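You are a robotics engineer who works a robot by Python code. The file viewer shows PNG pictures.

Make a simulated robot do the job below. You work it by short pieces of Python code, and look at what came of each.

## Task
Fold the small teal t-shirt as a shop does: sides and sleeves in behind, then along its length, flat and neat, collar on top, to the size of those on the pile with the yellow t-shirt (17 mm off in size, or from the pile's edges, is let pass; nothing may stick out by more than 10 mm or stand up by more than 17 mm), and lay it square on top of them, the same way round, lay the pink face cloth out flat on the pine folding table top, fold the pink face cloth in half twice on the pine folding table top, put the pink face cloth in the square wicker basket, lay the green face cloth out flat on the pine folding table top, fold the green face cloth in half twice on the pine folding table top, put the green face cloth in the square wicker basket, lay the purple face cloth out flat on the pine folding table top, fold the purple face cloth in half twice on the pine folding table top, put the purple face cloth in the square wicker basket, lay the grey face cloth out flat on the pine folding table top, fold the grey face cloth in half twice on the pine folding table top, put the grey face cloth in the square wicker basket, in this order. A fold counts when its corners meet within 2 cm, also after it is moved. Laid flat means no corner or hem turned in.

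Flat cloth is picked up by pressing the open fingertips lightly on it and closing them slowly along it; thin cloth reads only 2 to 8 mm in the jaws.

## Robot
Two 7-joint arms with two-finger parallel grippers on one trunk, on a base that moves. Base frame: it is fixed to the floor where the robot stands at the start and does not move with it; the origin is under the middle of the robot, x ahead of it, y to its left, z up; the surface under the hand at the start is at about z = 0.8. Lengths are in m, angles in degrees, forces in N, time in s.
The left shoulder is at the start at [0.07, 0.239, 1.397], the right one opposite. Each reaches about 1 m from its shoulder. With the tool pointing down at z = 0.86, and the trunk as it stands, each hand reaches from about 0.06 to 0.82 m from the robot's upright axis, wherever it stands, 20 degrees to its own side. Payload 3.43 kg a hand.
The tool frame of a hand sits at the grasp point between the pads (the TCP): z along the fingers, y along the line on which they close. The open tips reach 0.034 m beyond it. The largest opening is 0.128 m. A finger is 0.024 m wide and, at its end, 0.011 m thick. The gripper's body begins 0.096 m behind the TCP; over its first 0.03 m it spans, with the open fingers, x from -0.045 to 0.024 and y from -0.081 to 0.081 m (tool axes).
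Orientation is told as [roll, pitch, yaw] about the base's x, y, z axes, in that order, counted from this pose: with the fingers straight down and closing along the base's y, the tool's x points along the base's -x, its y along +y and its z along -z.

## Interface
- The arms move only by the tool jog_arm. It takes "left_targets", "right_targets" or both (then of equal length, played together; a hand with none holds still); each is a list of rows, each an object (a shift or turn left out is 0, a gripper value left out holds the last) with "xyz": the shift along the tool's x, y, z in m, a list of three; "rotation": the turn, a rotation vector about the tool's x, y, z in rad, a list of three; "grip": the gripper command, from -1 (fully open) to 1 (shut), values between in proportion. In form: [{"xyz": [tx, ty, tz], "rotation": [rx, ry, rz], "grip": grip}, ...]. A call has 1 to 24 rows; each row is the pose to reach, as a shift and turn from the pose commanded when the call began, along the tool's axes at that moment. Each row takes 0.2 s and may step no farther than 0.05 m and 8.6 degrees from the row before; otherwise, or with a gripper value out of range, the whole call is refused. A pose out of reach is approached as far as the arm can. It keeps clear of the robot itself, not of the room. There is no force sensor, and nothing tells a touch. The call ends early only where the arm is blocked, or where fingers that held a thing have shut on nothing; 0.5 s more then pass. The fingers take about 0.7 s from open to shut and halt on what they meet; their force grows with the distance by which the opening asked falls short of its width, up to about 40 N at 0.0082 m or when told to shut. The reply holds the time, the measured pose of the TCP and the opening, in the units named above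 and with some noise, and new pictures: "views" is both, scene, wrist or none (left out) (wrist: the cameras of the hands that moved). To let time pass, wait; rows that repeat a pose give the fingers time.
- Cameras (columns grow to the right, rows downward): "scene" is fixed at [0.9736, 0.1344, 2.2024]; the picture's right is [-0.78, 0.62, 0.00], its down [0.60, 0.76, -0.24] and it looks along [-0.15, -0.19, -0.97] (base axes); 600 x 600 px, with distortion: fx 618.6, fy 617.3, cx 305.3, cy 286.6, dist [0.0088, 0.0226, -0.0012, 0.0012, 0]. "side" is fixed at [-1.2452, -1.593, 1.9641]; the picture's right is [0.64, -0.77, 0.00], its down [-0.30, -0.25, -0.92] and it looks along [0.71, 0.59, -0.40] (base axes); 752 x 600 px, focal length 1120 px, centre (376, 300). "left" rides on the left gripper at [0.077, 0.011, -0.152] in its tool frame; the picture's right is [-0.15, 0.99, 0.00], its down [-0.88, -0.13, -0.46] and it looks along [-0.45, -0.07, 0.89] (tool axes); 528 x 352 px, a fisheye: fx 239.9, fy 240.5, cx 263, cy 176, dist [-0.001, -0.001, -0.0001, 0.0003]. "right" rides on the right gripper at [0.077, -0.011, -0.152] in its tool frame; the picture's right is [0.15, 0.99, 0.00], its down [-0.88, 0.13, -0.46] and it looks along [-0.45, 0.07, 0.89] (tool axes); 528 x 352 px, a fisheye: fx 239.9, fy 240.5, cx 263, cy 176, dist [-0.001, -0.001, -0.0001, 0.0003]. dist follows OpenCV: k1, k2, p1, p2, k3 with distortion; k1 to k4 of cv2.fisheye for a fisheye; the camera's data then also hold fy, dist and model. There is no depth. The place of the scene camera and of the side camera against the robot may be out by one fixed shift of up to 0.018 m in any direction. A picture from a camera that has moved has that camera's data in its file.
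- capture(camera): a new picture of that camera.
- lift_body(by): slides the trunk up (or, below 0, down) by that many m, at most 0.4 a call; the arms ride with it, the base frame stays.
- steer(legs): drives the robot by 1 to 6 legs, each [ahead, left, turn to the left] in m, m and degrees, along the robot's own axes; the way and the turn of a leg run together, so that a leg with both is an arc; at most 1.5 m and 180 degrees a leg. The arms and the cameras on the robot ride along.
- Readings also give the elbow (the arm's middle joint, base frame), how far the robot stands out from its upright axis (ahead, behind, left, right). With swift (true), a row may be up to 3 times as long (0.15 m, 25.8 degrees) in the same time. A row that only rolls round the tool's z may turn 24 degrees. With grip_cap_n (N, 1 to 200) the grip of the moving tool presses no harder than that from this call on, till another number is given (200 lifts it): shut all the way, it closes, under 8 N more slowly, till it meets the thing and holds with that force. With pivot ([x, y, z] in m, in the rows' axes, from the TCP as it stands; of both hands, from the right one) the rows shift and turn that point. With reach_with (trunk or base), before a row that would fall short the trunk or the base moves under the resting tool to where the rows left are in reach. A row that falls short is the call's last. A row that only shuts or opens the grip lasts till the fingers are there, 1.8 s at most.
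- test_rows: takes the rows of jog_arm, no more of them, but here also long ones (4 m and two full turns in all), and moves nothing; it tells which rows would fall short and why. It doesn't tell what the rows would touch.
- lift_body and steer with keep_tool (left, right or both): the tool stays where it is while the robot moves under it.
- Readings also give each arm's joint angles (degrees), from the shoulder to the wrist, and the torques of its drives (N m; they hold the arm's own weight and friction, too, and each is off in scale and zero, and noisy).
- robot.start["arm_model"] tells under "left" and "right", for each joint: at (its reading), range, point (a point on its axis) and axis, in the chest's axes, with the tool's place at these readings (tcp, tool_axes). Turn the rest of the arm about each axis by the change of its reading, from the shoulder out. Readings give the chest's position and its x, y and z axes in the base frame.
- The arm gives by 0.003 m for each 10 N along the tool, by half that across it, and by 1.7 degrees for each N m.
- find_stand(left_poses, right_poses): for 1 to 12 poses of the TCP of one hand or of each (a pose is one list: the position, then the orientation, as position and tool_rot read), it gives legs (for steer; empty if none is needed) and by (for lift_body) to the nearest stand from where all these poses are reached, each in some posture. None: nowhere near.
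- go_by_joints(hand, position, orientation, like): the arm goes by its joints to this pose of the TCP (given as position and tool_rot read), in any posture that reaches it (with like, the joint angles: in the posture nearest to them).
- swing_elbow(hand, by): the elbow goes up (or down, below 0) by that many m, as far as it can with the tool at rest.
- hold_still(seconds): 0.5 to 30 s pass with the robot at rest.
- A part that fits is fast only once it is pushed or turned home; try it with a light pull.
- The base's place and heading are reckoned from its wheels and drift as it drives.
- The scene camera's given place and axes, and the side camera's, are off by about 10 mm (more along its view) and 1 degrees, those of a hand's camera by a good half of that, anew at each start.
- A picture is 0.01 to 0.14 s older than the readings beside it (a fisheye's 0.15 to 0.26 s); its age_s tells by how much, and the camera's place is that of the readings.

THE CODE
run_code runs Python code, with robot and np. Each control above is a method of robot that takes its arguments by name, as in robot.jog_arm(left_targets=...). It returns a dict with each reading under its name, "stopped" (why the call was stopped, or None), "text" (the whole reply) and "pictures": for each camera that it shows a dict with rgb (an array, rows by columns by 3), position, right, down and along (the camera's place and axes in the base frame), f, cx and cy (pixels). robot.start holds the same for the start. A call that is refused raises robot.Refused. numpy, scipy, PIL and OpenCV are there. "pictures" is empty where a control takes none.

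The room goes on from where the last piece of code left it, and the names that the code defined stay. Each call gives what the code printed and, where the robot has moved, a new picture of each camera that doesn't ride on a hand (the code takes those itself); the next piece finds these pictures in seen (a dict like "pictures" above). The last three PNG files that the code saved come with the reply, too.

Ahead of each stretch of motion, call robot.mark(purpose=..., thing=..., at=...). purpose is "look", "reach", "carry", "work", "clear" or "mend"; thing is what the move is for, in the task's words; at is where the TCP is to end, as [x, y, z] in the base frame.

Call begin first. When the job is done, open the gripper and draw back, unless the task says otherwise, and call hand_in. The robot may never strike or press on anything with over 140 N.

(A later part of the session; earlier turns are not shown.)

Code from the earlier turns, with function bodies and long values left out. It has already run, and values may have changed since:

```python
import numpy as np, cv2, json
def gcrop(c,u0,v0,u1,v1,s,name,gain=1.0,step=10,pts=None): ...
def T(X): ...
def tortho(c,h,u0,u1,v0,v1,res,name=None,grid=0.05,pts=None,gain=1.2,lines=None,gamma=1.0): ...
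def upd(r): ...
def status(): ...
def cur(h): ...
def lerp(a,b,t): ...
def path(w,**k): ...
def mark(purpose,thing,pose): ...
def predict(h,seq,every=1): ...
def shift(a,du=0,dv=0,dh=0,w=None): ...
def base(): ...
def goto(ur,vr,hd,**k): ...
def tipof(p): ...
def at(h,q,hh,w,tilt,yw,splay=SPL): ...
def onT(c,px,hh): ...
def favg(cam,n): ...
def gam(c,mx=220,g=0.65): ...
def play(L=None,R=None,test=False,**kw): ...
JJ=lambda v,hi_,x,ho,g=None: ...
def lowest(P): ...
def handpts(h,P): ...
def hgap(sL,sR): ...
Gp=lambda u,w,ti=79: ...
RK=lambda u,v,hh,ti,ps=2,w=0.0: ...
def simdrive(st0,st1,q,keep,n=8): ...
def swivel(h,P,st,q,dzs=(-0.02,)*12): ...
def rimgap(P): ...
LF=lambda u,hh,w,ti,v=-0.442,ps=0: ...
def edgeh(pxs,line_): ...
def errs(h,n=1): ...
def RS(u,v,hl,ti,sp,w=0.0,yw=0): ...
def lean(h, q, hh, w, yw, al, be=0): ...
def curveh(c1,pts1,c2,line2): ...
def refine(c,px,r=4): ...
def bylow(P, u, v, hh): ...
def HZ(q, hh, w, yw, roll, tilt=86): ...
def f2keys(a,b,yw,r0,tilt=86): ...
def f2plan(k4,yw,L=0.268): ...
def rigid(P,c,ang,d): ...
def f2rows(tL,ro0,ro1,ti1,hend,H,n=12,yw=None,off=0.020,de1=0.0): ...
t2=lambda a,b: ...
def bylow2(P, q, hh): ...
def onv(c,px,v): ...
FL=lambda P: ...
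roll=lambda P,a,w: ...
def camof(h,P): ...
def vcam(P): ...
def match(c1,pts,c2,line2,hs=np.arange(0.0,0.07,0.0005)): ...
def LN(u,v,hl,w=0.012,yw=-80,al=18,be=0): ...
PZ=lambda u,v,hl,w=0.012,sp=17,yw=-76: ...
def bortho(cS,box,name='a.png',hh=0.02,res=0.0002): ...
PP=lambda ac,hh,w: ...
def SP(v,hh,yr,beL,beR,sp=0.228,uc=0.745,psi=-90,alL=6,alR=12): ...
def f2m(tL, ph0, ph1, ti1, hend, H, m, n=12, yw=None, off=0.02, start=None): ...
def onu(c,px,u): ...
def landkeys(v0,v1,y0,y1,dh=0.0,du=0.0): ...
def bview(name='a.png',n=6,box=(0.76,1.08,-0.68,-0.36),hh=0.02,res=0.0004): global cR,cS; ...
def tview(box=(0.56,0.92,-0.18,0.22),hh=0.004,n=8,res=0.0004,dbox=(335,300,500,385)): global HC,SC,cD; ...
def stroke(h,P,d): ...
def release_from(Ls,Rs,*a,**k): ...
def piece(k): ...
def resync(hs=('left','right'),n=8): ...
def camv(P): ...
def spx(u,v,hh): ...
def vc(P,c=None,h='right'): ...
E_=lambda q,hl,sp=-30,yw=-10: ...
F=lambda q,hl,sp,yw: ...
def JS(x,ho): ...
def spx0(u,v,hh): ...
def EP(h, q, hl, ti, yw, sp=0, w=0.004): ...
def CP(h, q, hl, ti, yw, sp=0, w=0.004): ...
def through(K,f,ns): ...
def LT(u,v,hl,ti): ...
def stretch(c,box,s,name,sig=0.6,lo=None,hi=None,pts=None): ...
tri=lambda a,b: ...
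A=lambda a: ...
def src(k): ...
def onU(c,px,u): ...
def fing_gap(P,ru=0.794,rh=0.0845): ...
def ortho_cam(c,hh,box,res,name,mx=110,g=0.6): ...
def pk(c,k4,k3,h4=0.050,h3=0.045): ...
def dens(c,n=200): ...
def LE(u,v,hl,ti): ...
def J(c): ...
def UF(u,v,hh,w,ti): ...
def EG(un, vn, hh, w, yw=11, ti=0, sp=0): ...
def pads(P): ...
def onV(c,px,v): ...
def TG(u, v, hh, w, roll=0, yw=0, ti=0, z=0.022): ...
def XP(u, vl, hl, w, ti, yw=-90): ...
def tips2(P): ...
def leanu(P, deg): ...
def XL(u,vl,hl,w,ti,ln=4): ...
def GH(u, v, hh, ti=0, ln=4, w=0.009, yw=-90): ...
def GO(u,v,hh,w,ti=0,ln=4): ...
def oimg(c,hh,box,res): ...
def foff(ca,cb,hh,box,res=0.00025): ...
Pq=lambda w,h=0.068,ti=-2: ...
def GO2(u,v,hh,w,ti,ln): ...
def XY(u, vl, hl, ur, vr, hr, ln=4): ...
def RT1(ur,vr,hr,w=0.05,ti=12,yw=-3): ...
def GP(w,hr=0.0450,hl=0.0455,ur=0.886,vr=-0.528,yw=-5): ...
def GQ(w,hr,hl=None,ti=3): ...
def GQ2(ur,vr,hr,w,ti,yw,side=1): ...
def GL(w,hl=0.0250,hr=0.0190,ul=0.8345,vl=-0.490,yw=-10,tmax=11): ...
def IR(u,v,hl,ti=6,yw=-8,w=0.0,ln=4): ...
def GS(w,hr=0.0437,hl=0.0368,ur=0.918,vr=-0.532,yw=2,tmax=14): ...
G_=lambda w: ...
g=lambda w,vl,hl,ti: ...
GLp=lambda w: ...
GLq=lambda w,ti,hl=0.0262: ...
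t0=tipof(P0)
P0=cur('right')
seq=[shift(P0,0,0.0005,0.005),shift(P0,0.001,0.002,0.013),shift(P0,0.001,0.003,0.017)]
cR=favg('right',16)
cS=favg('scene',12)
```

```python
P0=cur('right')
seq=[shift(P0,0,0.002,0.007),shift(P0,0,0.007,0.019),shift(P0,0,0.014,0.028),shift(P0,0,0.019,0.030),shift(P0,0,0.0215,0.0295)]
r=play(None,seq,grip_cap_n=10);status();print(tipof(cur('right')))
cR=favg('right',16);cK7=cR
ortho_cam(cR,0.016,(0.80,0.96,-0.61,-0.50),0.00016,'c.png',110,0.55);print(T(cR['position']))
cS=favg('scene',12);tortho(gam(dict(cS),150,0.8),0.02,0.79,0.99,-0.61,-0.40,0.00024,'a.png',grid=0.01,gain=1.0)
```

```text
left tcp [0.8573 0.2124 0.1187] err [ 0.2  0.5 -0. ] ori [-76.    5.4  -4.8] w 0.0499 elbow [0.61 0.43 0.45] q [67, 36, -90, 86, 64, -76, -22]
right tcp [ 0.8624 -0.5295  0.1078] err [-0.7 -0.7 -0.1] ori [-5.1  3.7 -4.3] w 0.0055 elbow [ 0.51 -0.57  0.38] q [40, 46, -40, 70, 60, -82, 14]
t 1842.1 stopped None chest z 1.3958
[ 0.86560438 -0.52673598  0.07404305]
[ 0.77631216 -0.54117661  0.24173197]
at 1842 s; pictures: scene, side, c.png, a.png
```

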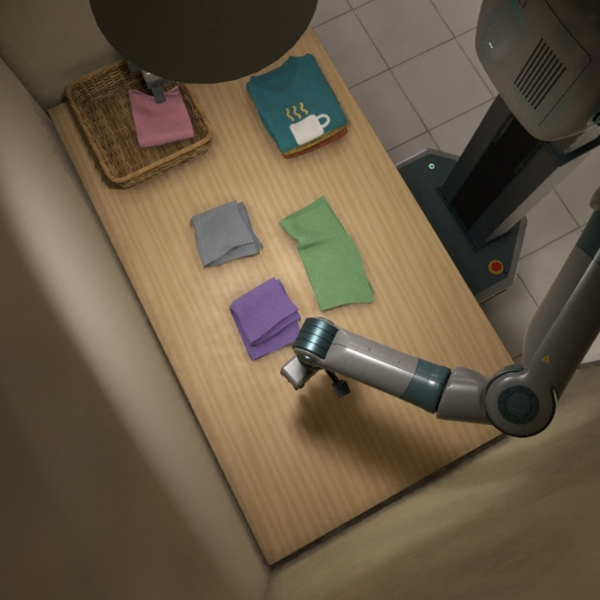

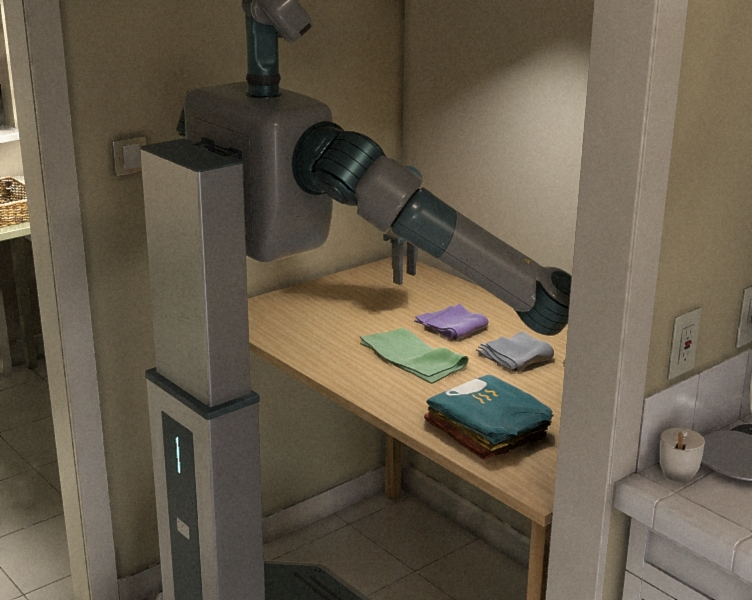

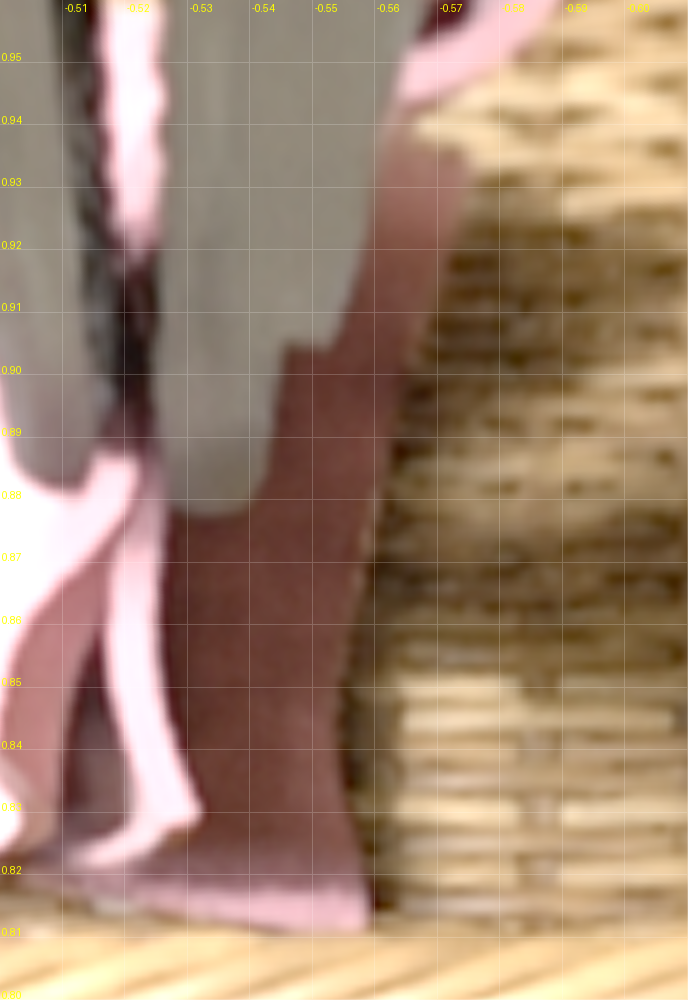

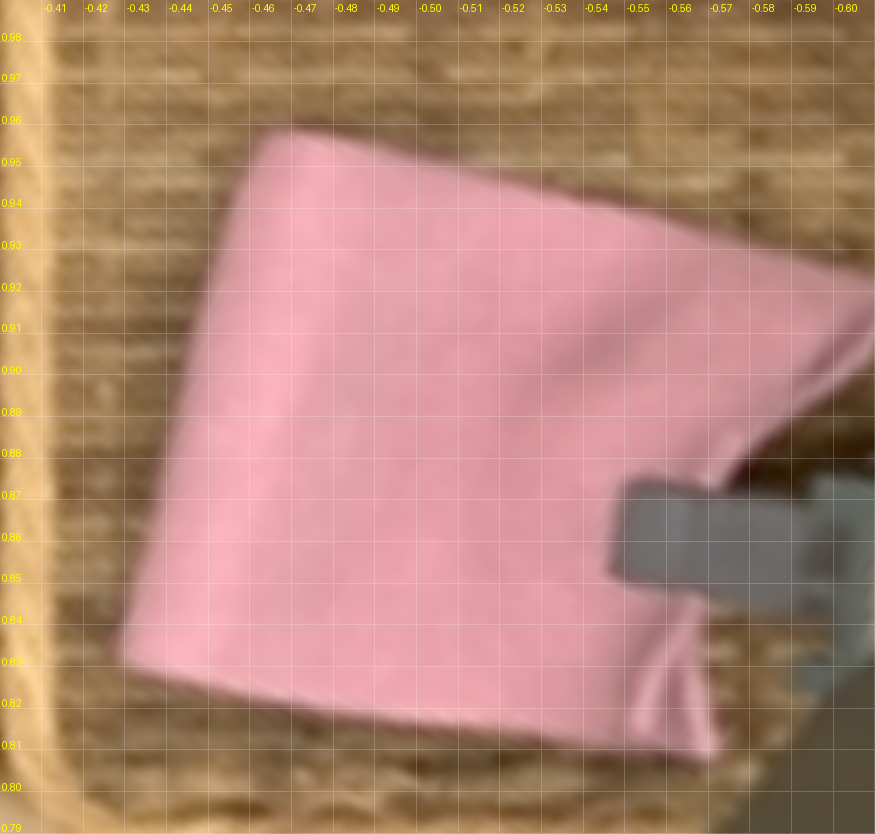

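```python
P0=cur('right')
seq=[shift(P0,0,0.003,0.010),shift(P0,0.002,0.011,0.026),shift(P0,0.004,0.021,0.041),shift(P0,0.005,0.028,0.048)]
E=predict('right',seq)
r=play(None,seq,grip_cap_n=12);status();print(tipof(cur('right')))
cR=favg('right',16);cK8=cR
ortho_cam(cR,0.016,(0.80,0.97,-0.61,-0.40),0.00022,'c.png',130,0.55);print(T(cR['position']))
cS=favg('scene',12);tortho(gam(dict(cS),150,0.8),0.02,0.79,0.99,-0.61,-0.40,0.00024,'a.png',grid=0.01,gain=1.0)
```

```text
right elbow v range -0.57 -0.57 h min 0.38 end [ 0.52 -0.57  0.39] q [44, 46, -40, 75, 60, -88, 19] res 0.0001
left tcp [0.8573 0.2124 0.1186] err [ 0.2  0.5 -0.1] ori [-76.    5.4  -4.8] w 0.0499 elbow [0.61 0.43 0.45] q [67, 36, -90, 86, 64, -76, -22]
right tcp [ 0.8675 -0.5011  0.1563] err [-0.5 -0.2  0.4] ori [-5.1  3.7 -4.2] w 0.0055 elbow [ 0.51 -0.58  0.39] q [43, 47, -39, 76, 60, -89, 20]
t 1843.4 stopped None chest z 1.3958
[ 0.87060438 -0.49873598  0.12204305]
[ 0.78177142 -0.51298406  0.28993312]
at 1844 s; pictures: scene, side, c.png, a.png
```

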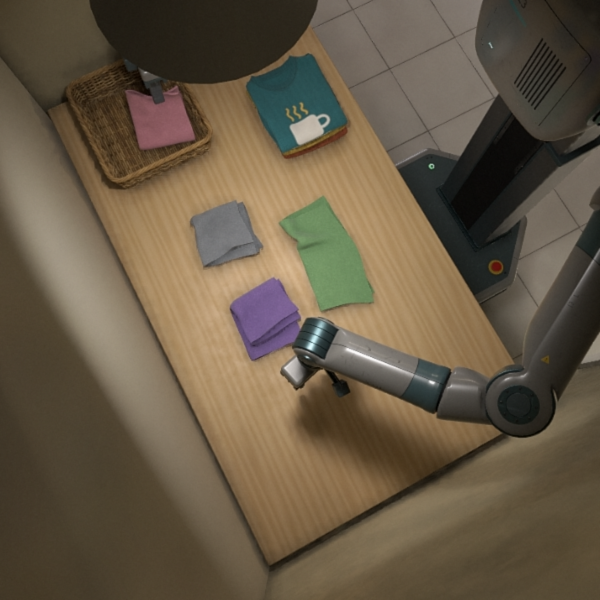

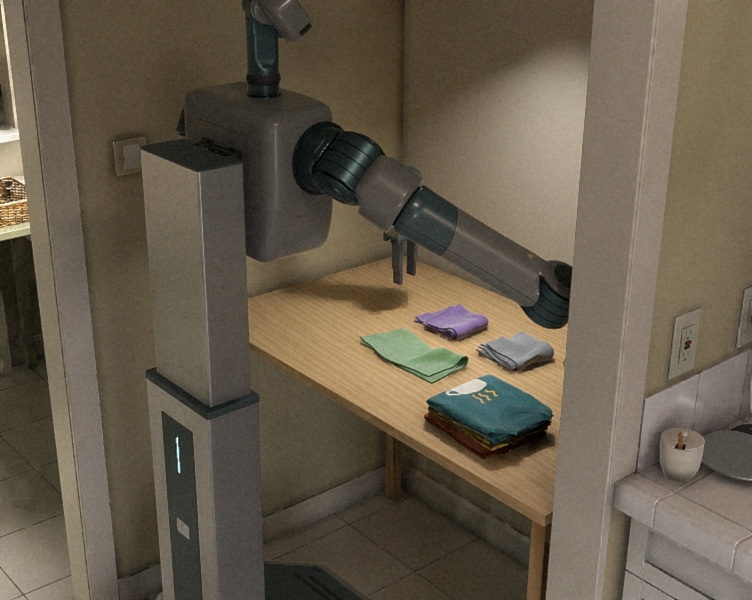

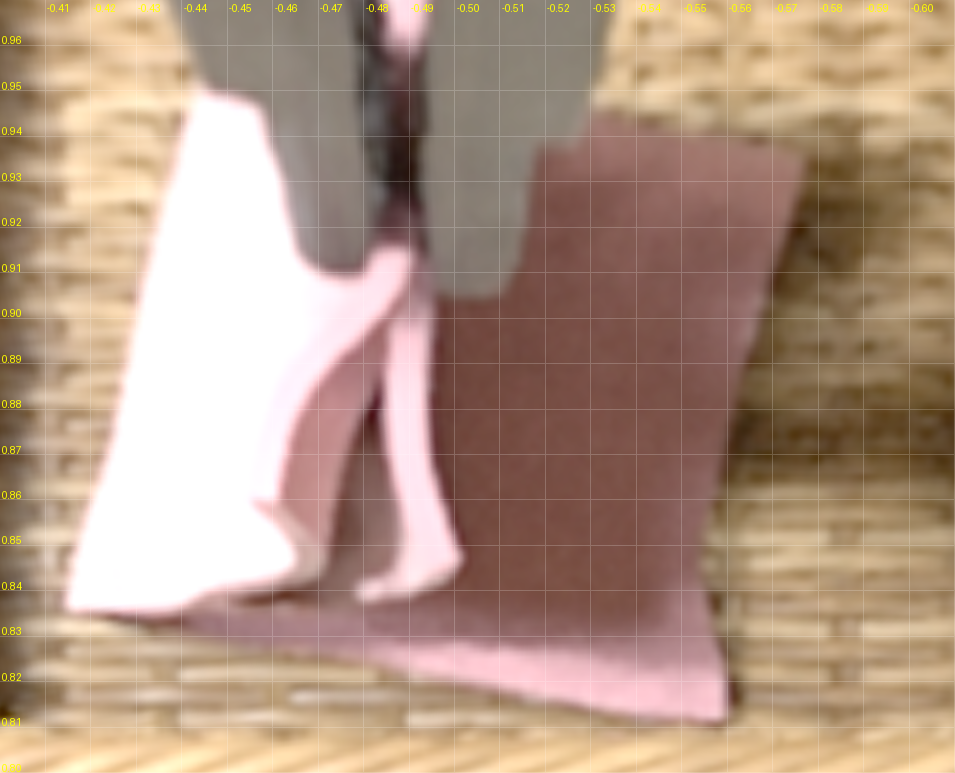

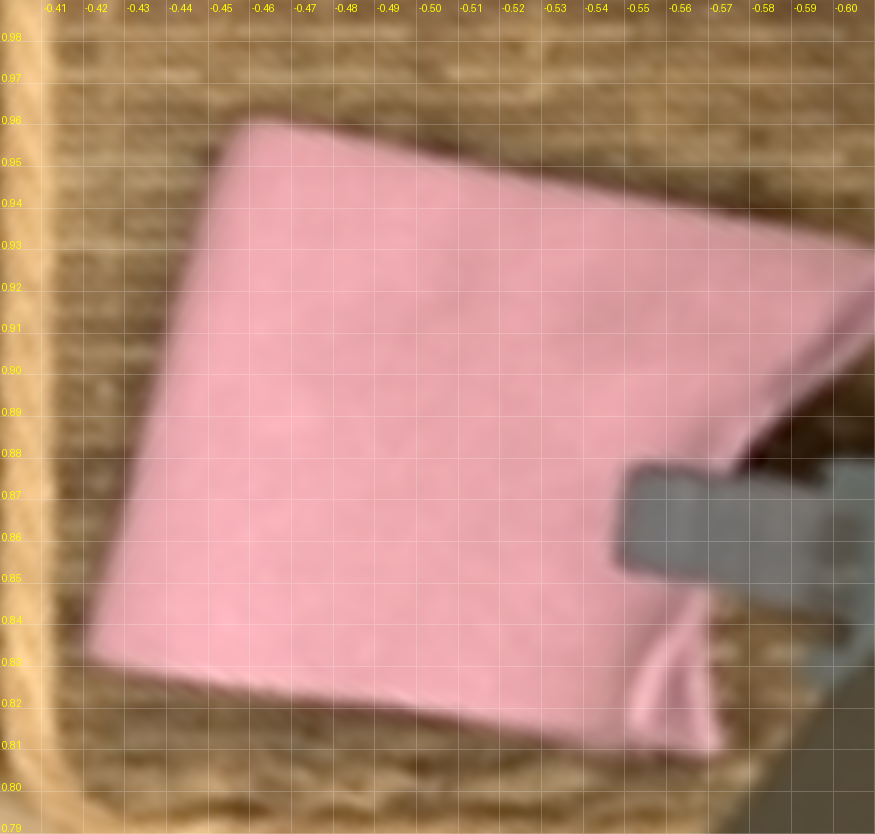

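```python
P0=cur('right');t0=tipof(P0)
mv=lambda u,v,h:shift(P0,u-t0[0],v-t0[1],h-t0[2])
seq=[mv(0.870,-0.502,0.116),mv(0.869,-0.511,0.101),mv(0.868,-0.521,0.084),mv(0.8675,-0.530,0.067),mv(0.867,-0.537,0.052),mv(0.867,-0.540,0.044)]
r=play(None,seq,grip_cap_n=12);status();print(tipof(cur('right')))
cR=favg('right',16);cK9=cR
ortho_cam(cR,0.016,(0.80,0.96,-0.61,-0.50),0.00016,'c.png',110,0.55);print(T(cR['position']))
cS=favg('scene',12);tortho(gam(dict(cS),150,0.8),0.02,0.79,0.99,-0.61,-0.40,0.00024,'a.png',grid=0.01,gain=1.0)
```

```text
left tcp [0.8573 0.2124 0.1187] err [ 0.2  0.5 -0. ] ori [-76.    5.4  -4.8] w 0.0499 elbow [0.61 0.43 0.45] q [67, 36, -90, 86, 64, -76, -22]
right tcp [ 0.864  -0.5431  0.0776] err [-0.5 -0.9 -0.2] ori [-5.1  3.8 -4.2] w 0.0052 elbow [ 0.51 -0.56  0.37] q [40, 44, -39, 64, 59, -79, 10]
t 1845.4 stopped None chest z 1.3958
[ 0.867 -0.54   0.044]
[ 0.77782893 -0.55490536  0.21153679]
at 1845 s; pictures: scene, side, c.png, a.png
```

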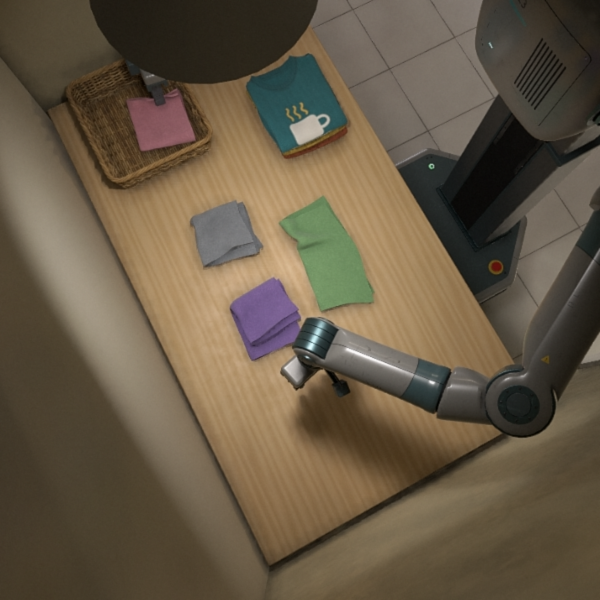

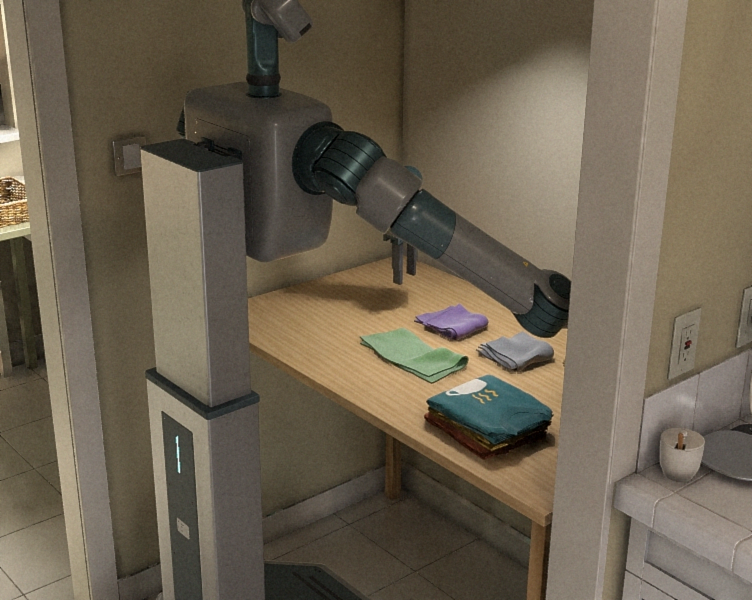

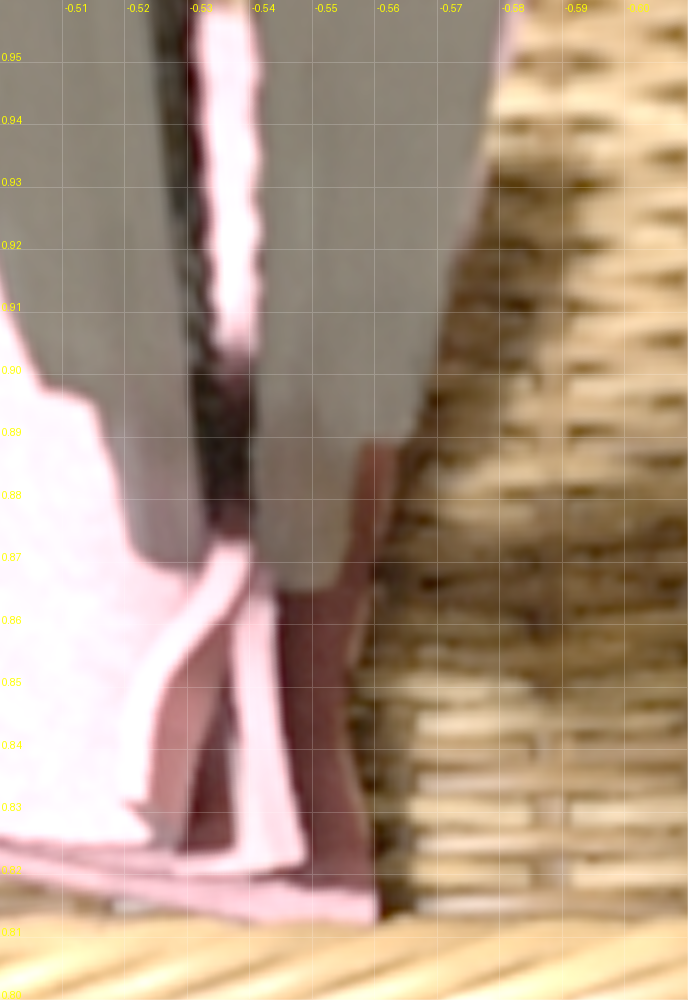

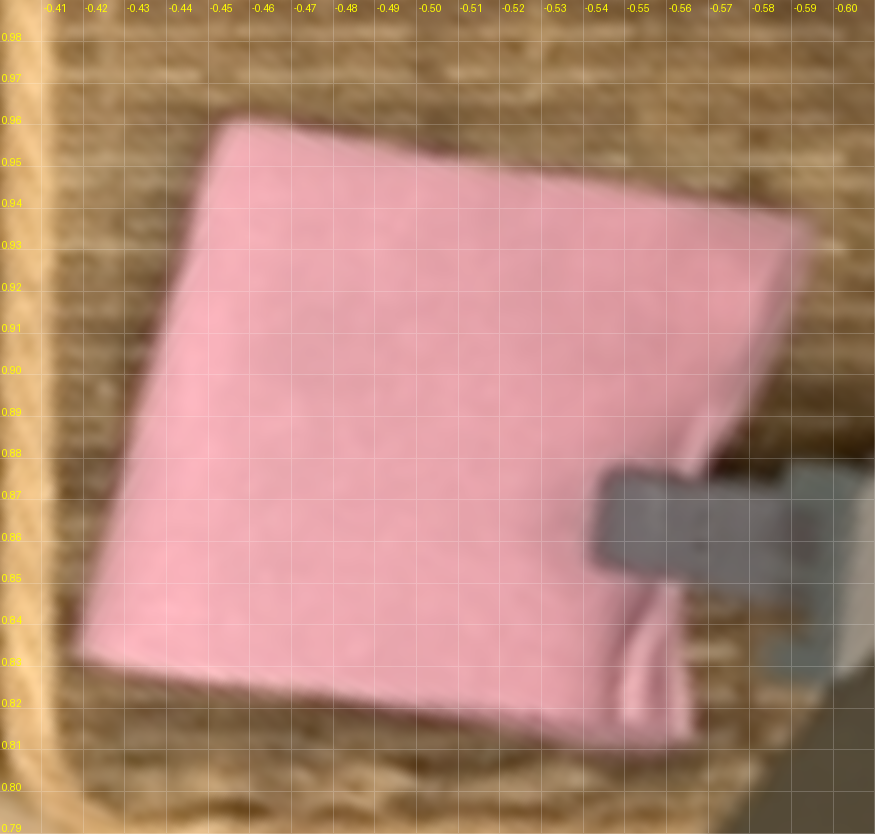

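```python
ul,vl=0.8642,-0.5412
GLq=lambda w,ti,hl=0.0256,dv=0:GQ2(ul,vl+dv,hl,w,ti,-5,0)
Pd=GLq(0.005,-4)
seq=[mv(0.865,-0.542,0.036),(Pd[0],Pd[1],0.0),GLq(0.014,-4),GLq(0.024,-3),GLq(0.034,-2),GLq(0.042,-1,0.0262),GLq(0.042,0,0.034),GLq(0.042,0,0.050,0.003),shift(GLq(0.042,0,0.064,0.008),0.006)]
print(min(np.array([T(x) for x in handpts('right',P)])[:,1].min() for P in seq));E=predict('right',seq)
mark('clear','pink face cloth',seq[-1]);r=play(None,seq,grip_cap_n=12);r=robot.hold_still(seconds=0.6);upd(r);status()
cR=favg('right',16);cK10=cR
ortho_cam(cR,0.02,(0.80,0.96,-0.61,-0.50),0.00016,'c.png',150,0.65);print(T(cR['position']))
cS=favg('scene',12);tortho(gam(dict(cS),150,0.8),0.02,0.79,0.99,-0.61,-0.40,0.00024,'a.png',grid=0.01,gain=1.0)
```

```text
-0.6485265912914584
right elbow v range -0.57 -0.56 h min 0.36 end [ 0.51 -0.57  0.38] q [42, 45, -41, 65, 56, -82, 12] res 0.0002
left tcp [0.8573 0.2124 0.1187] err [ 0.2  0.5 -0. ] ori [-76.    5.4  -4.8] w 0.0499 elbow [0.61 0.43 0.45] q [67, 36, -90, 86, 64, -76, -22]
right tcp [ 0.8657 -0.5539  0.0978] err [-0.3 -0.  -0.1] ori [-4.8 -0.4 -4.1] w 0.0415 elbow [ 0.51 -0.57  0.38] q [42, 46, -42, 66, 57, -81, 13]
t 1848.2 stopped None chest z 1.3961
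[ 0.77994316 -0.55577199  0.23254411]
at 1848 s; pictures: scene, side, c.png, a.png
```

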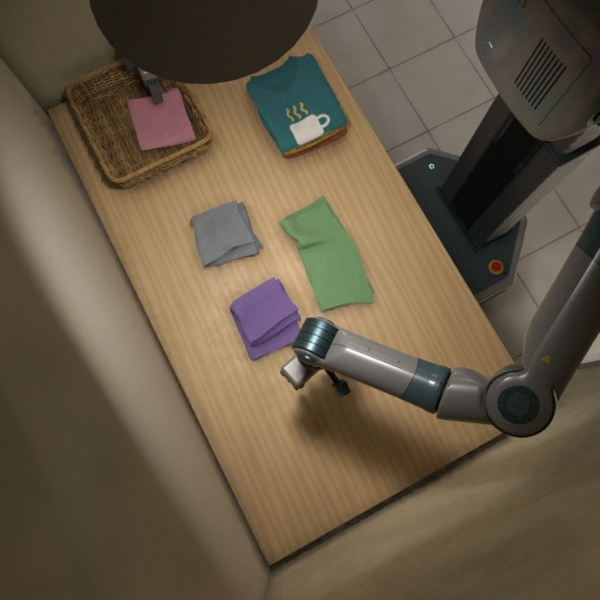

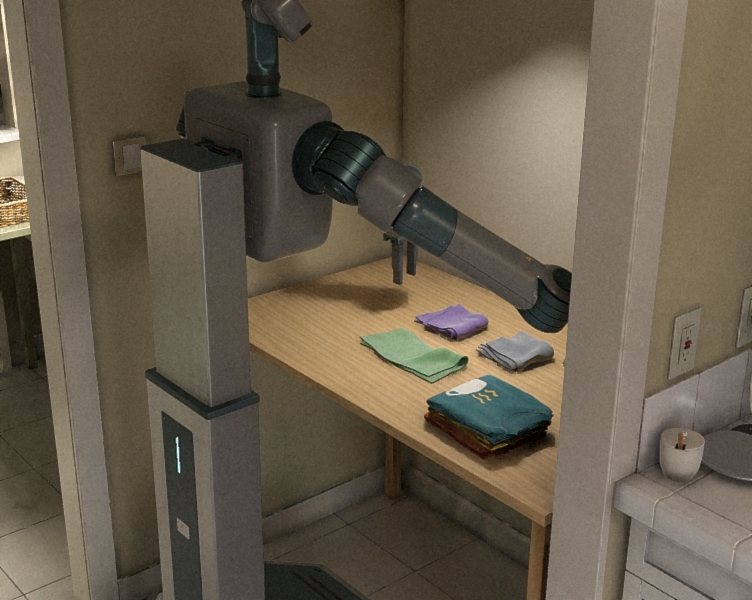

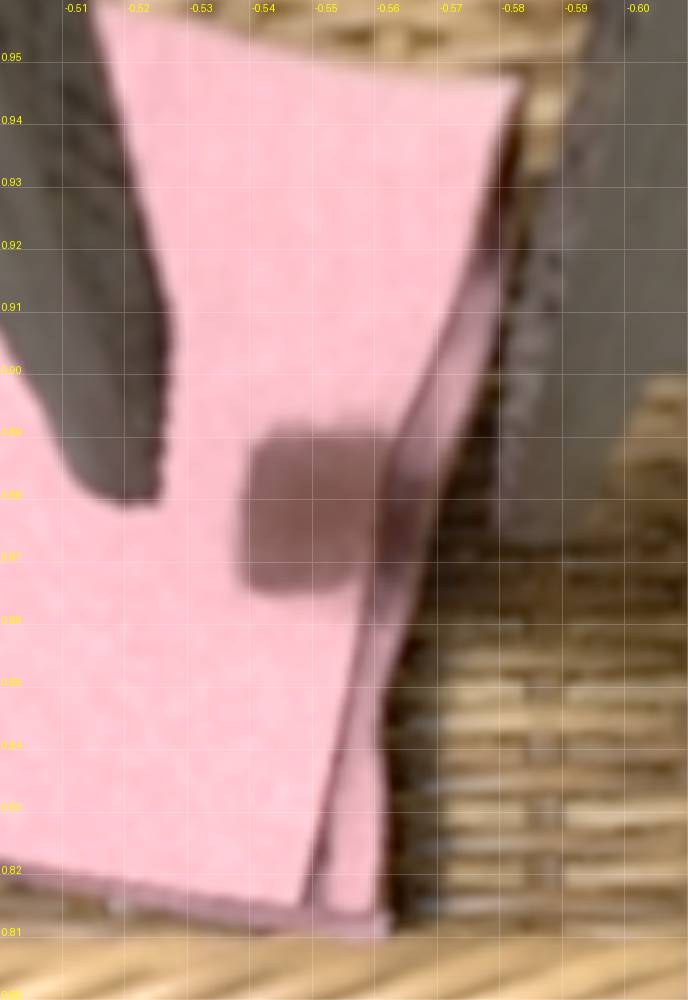

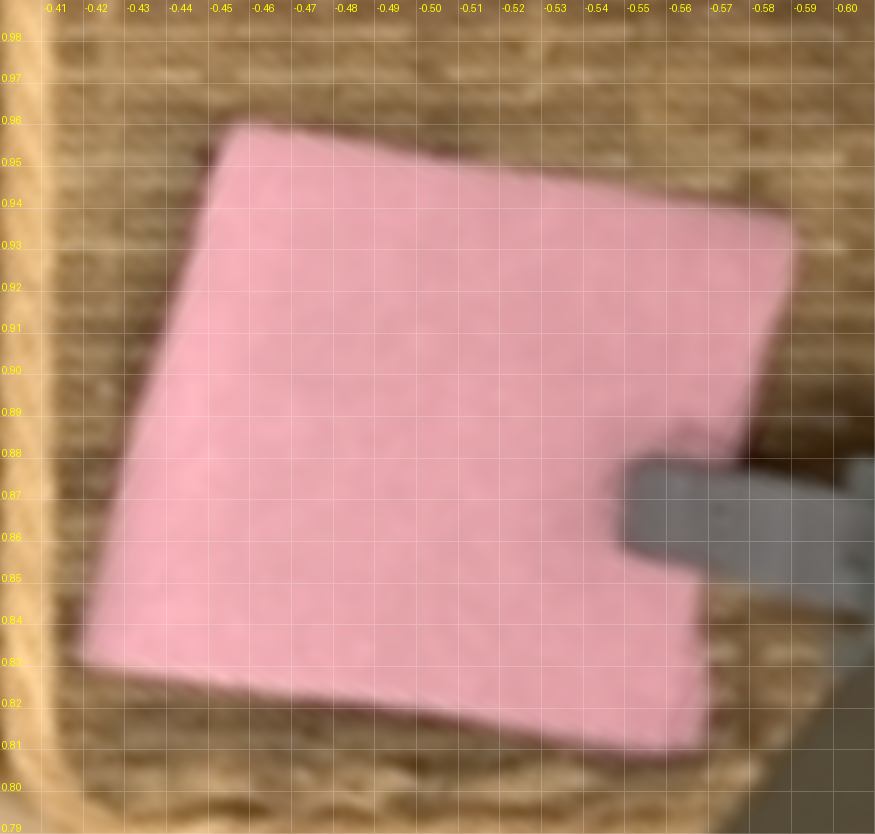

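```python
PP=GQ2(0.884,-0.490,0.0228,0.042,0,-5,0);c0=(0.885,-0.503)
sR=path([cur('right'),shift(PP,dh=0.022),shift(PP,dh=0.006)],step=0.02)+[PP]
sR+=[rigid(PP,c0,10*t,(0.027*t,0.020*t)) for t in(0.07,0.24,0.46,0.69,0.89,1.0)]
Pe=sR[-1];HV2=GQ2(0.895,-0.500,0.085,0.046,0,0,0)
sR+=[shift(Pe,dh=0.005),shift(Pe,dh=0.018),lerp(shift(Pe,dh=0.04),HV2,0.45),HV2]
E=predict('right',sR);print(tips2(Pe))
mark('mend','pink face cloth',Pe);r=play(None,sR);r=robot.hold_still(seconds=0.5);upd(r);status()
cR=favg('right',16);cK11=cR
ortho_cam(cR,0.02,(0.82,1.0,-0.59,-0.39),0.0002,'c.png',170,0.7);print(T(cR['position']))
cS=favg('scene',12);tortho(gam(dict(cS),150,0.8),0.02,0.81,1.01,-0.60,-0.39,0.00024,'a.png',grid=0.01,gain=1.0)
```

```text
right elbow v range -0.56 -0.51 h min 0.36 end [ 0.54 -0.55  0.39] q [46, 42, -43, 63, 56, -84, 9] res 0.0002
[[0.9088, -0.4704, 0.0228], [0.9124, -0.5122, 0.0228]]
left tcp [0.8571 0.2123 0.1188] err [-0.   0.5  0.1] ori [-76.    5.4  -4.8] w 0.0499 elbow [0.61 0.43 0.45] q [67, 36, -90, 86, 64, -76, -22]
right tcp [ 0.8921 -0.5234  0.1191] err [-0.6 -0.4  0.2] ori [ 0.2  0.2 -4.2] w 0.0444 elbow [ 0.53 -0.55  0.38] q [45, 43, -42, 65, 56, -84, 10]
t 1852.5 stopped None chest z 1.3961
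[ 0.8064073  -0.53337195  0.25336798]
at 1852 s; pictures: scene, side, c.png, a.png
```

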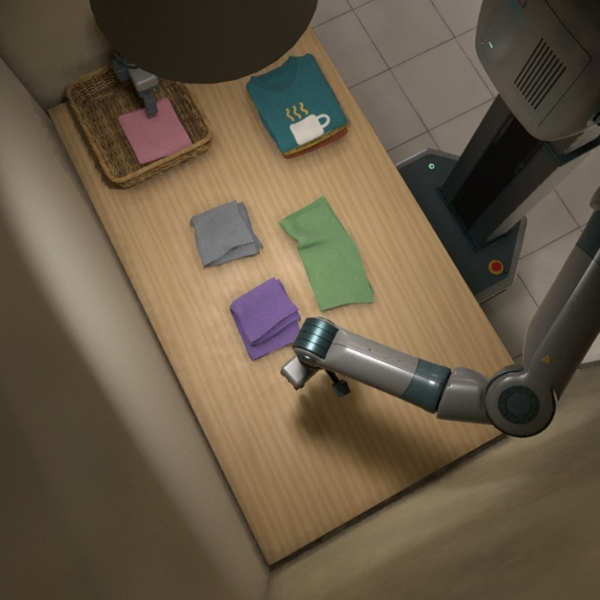

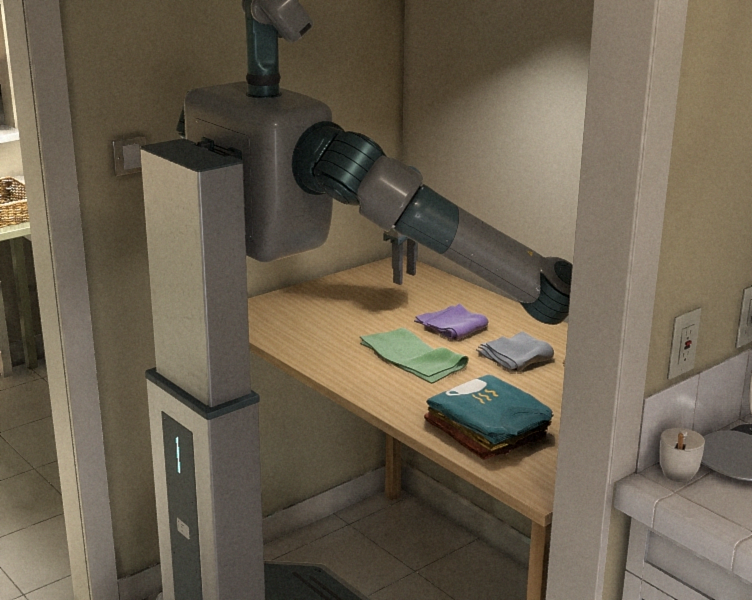

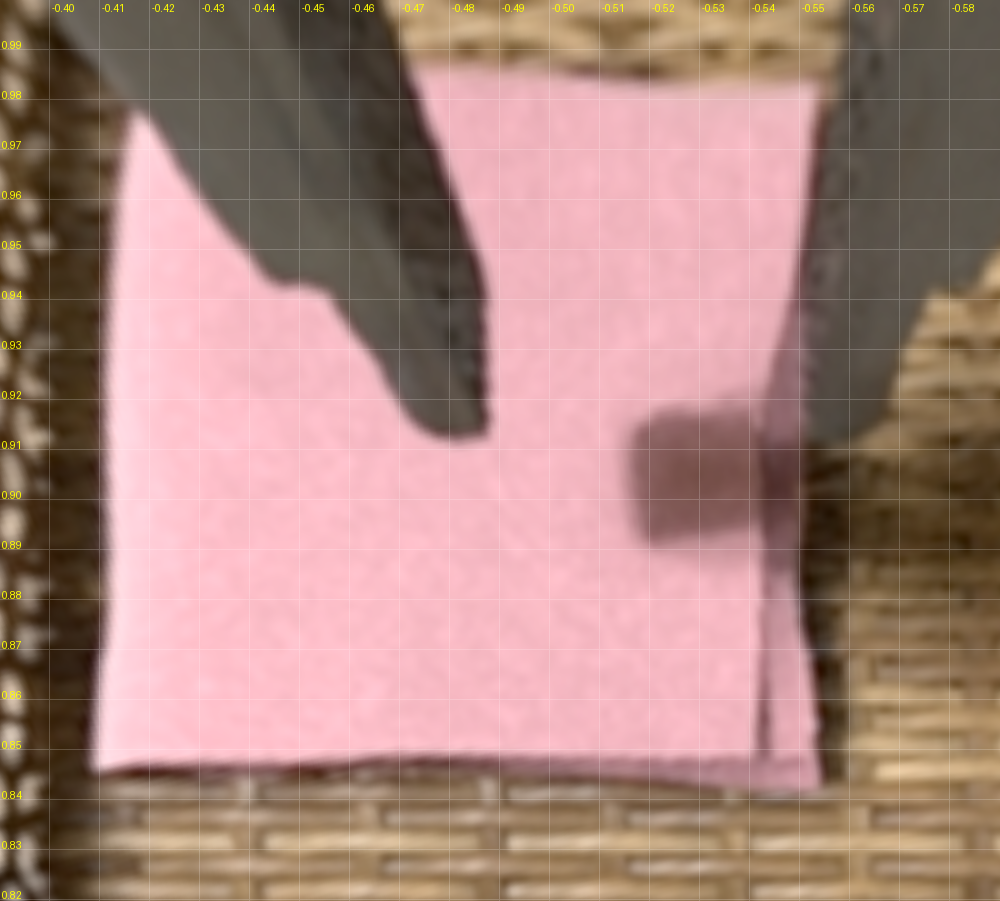

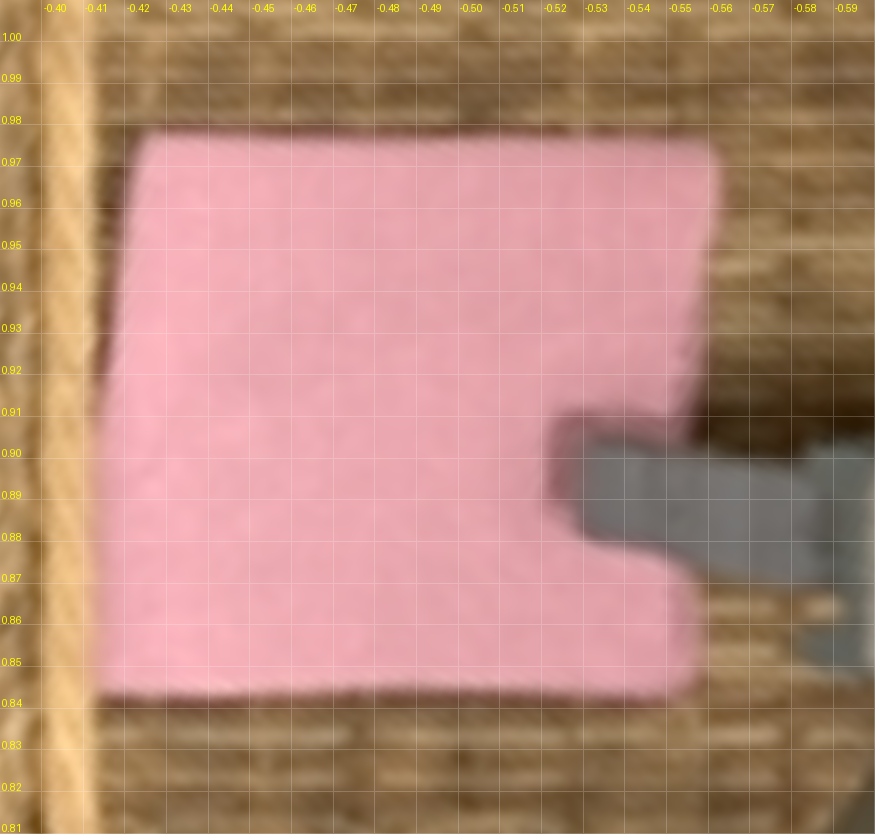

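```python
PL=at('left',(0.690,0.072),0.0074,0.052,0,0,0);PR=at('right',(0.672,-0.104),0.0074,0.052,0,0,0)
R0_=cur('right');L0=cur('left')
sR=path([R0_,GO2(0.885,-0.50,0.118,0.046,0,5),at('right',(0.83,-0.39),0.135,0.048,4,-62,0),at('right',(0.755,-0.24),0.115,0.05,2,-26,0),shift(PR,0.006,-0.012,0.05),shift(PR,dh=0.02),shift(PR,dh=0.004)],step=0.036,ang=8)+[PR]
sL=path([L0,shift(lerp(L0,shift(PL,dh=0.06),0.55),dh=0.005),shift(PL,dh=0.04),shift(PL,dh=0.004)],step=0.03,ang=6.5)+[PL]
sL=[L0]*(len(sR)-len(sL))+sL
for t in (0.25,0.7,1.0): sL.append(shift(PL,0,0.019*t));sR.append(shift(PR,0.003*t,0.010*t))
EL=predict('left',sL);ER=predict('right',sR);print(len(sR),hgap(sL,sR).min(),[round(tipof(p)[2],3) for p in sR],max(camv(p)[1] for p in sR[:5]),min(np.array([T(x) for x in handpts('right',P)])[:,1].min() for P in sR));r=play(sL,sR,test=True)
```

```text
left elbow v range 0.38 0.42 h min 0.38 end [0.59 0.4  0.39] q [57, 31, -96, 102, 56, -74, -13] res 0.0001
right elbow v range -0.56 -0.41 h min 0.29 end [ 0.55 -0.41  0.29] q [39, 22, -74, 101, 44, -92, -18] res 0.0
20 0.086 [np.float64(0.099), np.float64(0.117), np.float64(0.125), np.float64(0.129), np.float64(0.13), np.float64(0.13), np.float64(0.127), np.float64(0.123), np.float64(0.116), np.float64(0.108), np.float64(0.098), np.float64(0.086), np.float64(0.073), np.float64(0.056), np.float64(0.029), np.float64(0.011), np.float64(0.007), np.float64(0.007), np.float64(0.007), np.float64(0.007)] -0.4432433838621752 -0.594177919581636
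test 20 rows: every row is in reach
at 1852 s; pictures: scene, side
```

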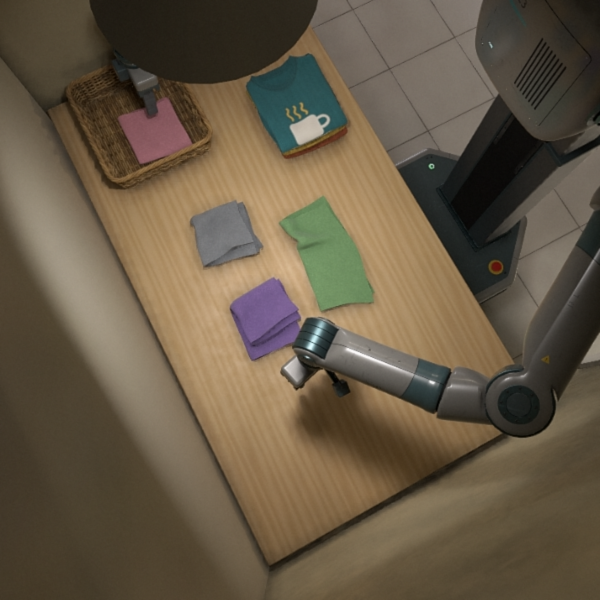

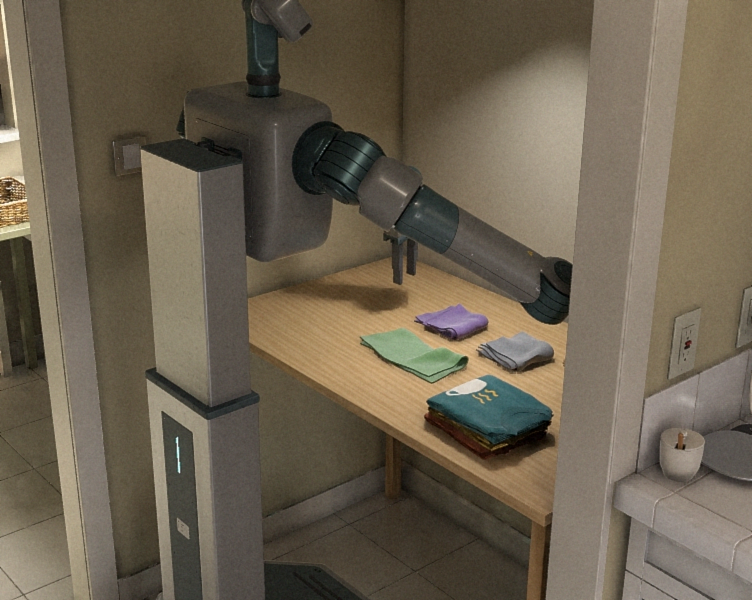

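```python
mark('mend','green face cloth',shift(sL[-1],-0.151))
r=play(sL,sR);status()
if not r['bad']:
    b0=base();goto(b0[0]-0.151,b0[1],0.75);status()
HC={h:favg(h,8) for h in('left','right')};cS=favg('scene',12)
tortho(gam(cS,215,1.0),0.008,0.43,0.65,-0.18,0.18,0.00035,'a.png',gain=1.0,grid=0.01)
gcrop(gam(HC['left'],210,0.75),140,60,380,220,4,'e.png',1.0,10)
gcrop(gam(HC['right'],210,0.75),140,60,380,220,4,'f.png',1.0,10)
```

```text
left tcp [0.6898 0.0903 0.0432] err [-0.2 -0.7  1.8] ori [-89.9  -0.3  -0.1] w 0.0499 elbow [0.59 0.4  0.39] q [57, 32, -96, 104, 56, -74, -12]
right tcp [ 0.6746 -0.0936  0.0433] err [-0.4  0.4  1.9] ori [90.  -0.2  0.1] w 0.0505 elbow [ 0.55 -0.41  0.29] q [40, 22, -74, 102, 44, -93, -17]
t 1856.9 stopped None chest z 1.3961
base [ 0.0562 -0.043   1.1526] None
left tcp [0.5371 0.0946 0.043 ] err [0. 0. 0.] ori [-89.5  -0.1   0.1] w 0.0499 elbow [0.44 0.4  0.39] q [57, 32, -97, 103, 56, -75, -12]
right tcp [ 0.5233 -0.0896  0.0437] err [0. 0. 0.] ori [90.4  0.1  0. ] w 0.0505 elbow [ 0.4  -0.41  0.29] q [40, 22, -74, 102, 44, -93, -17]
t 1862.7 stopped None chest z 1.3961
at 1863 s; pictures: scene, side, a.png, e.png, f.png
```

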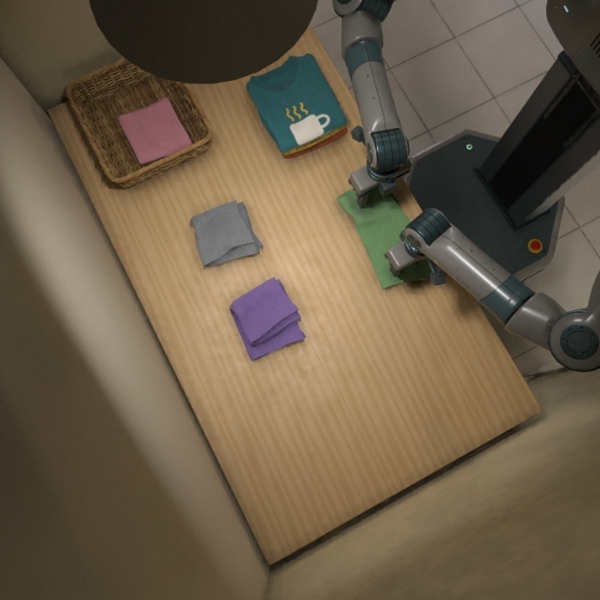

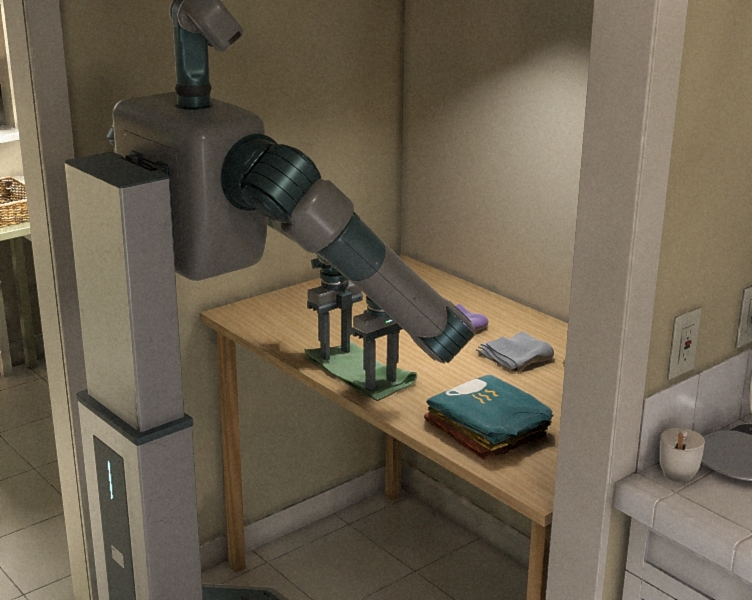

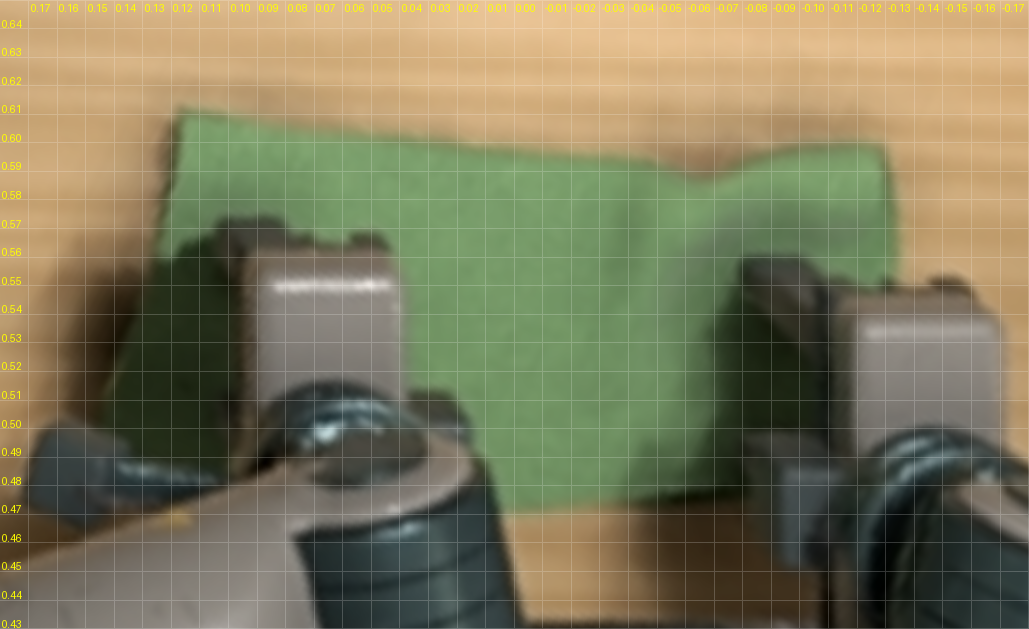

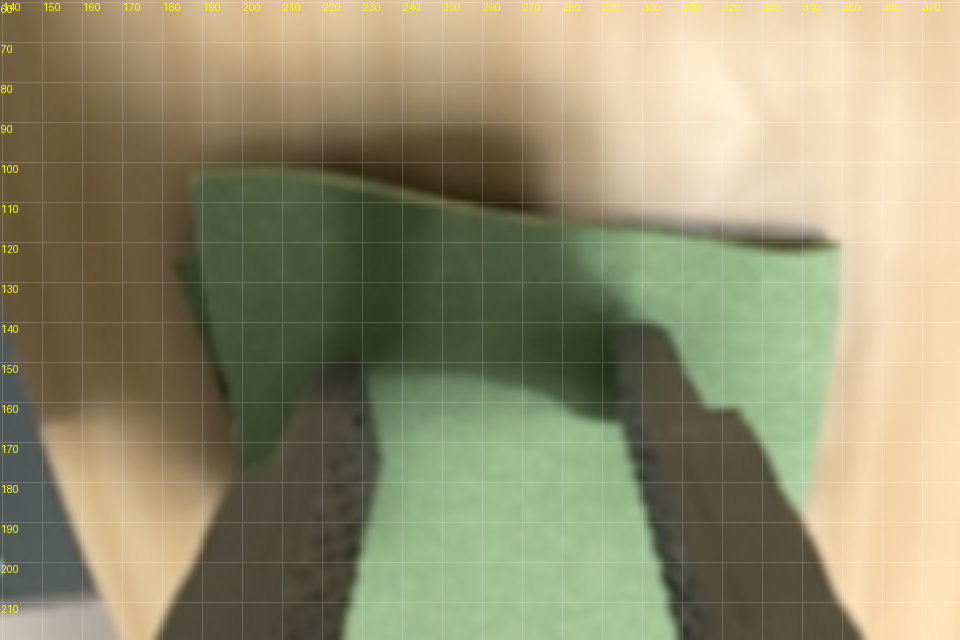

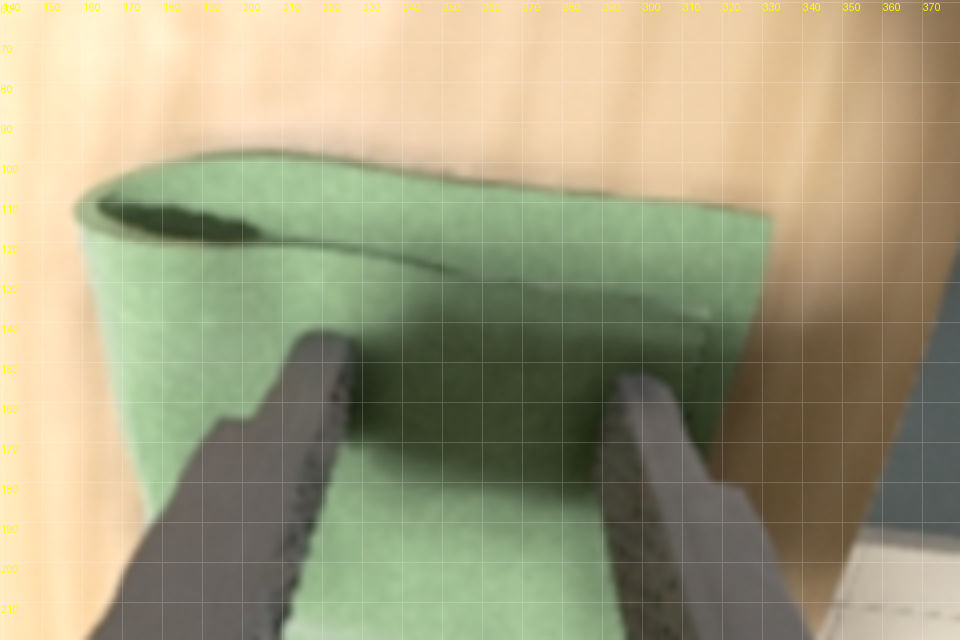

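```python
print('k2',[onT(HC['left'],(187.5,103.5),h_).round(4) for h_ in(0.008,0.012,0.018)],'k1',onT(HC['left'],(183,124.5),0.005).round(4),'hem',onT(HC['left'],(192,135),0.011).round(4))
print('k3',[onT(HC['right'],(317,138),h_).round(4) for h_ in(0.010,0.014)],'k4',onT(HC['right'],(332.5,113.5),0.006).round(4),'hem',onT(HC['right'],(315,160),0.011).round(4))
cD=favg('side',12);gcrop(gam(cD,200,0.8),295,335,425,405,8,'d.png',1.0,10)
```

```text
k2 [array([0.4847, 0.1485, 0.008 ]), array([0.4861, 0.149 , 0.012 ]), array([0.4882, 0.1497, 0.018 ])] k1 [0.4756 0.1318 0.005 ] hem [0.4833 0.1232 0.011 ]
k3 [array([ 0.4806, -0.1181,  0.01  ]), array([ 0.4818, -0.1192,  0.014 ])] k4 [ 0.472  -0.1389  0.006 ] hem [ 0.4779 -0.1002  0.011 ]
at 1863 s; pictures: d.png
```

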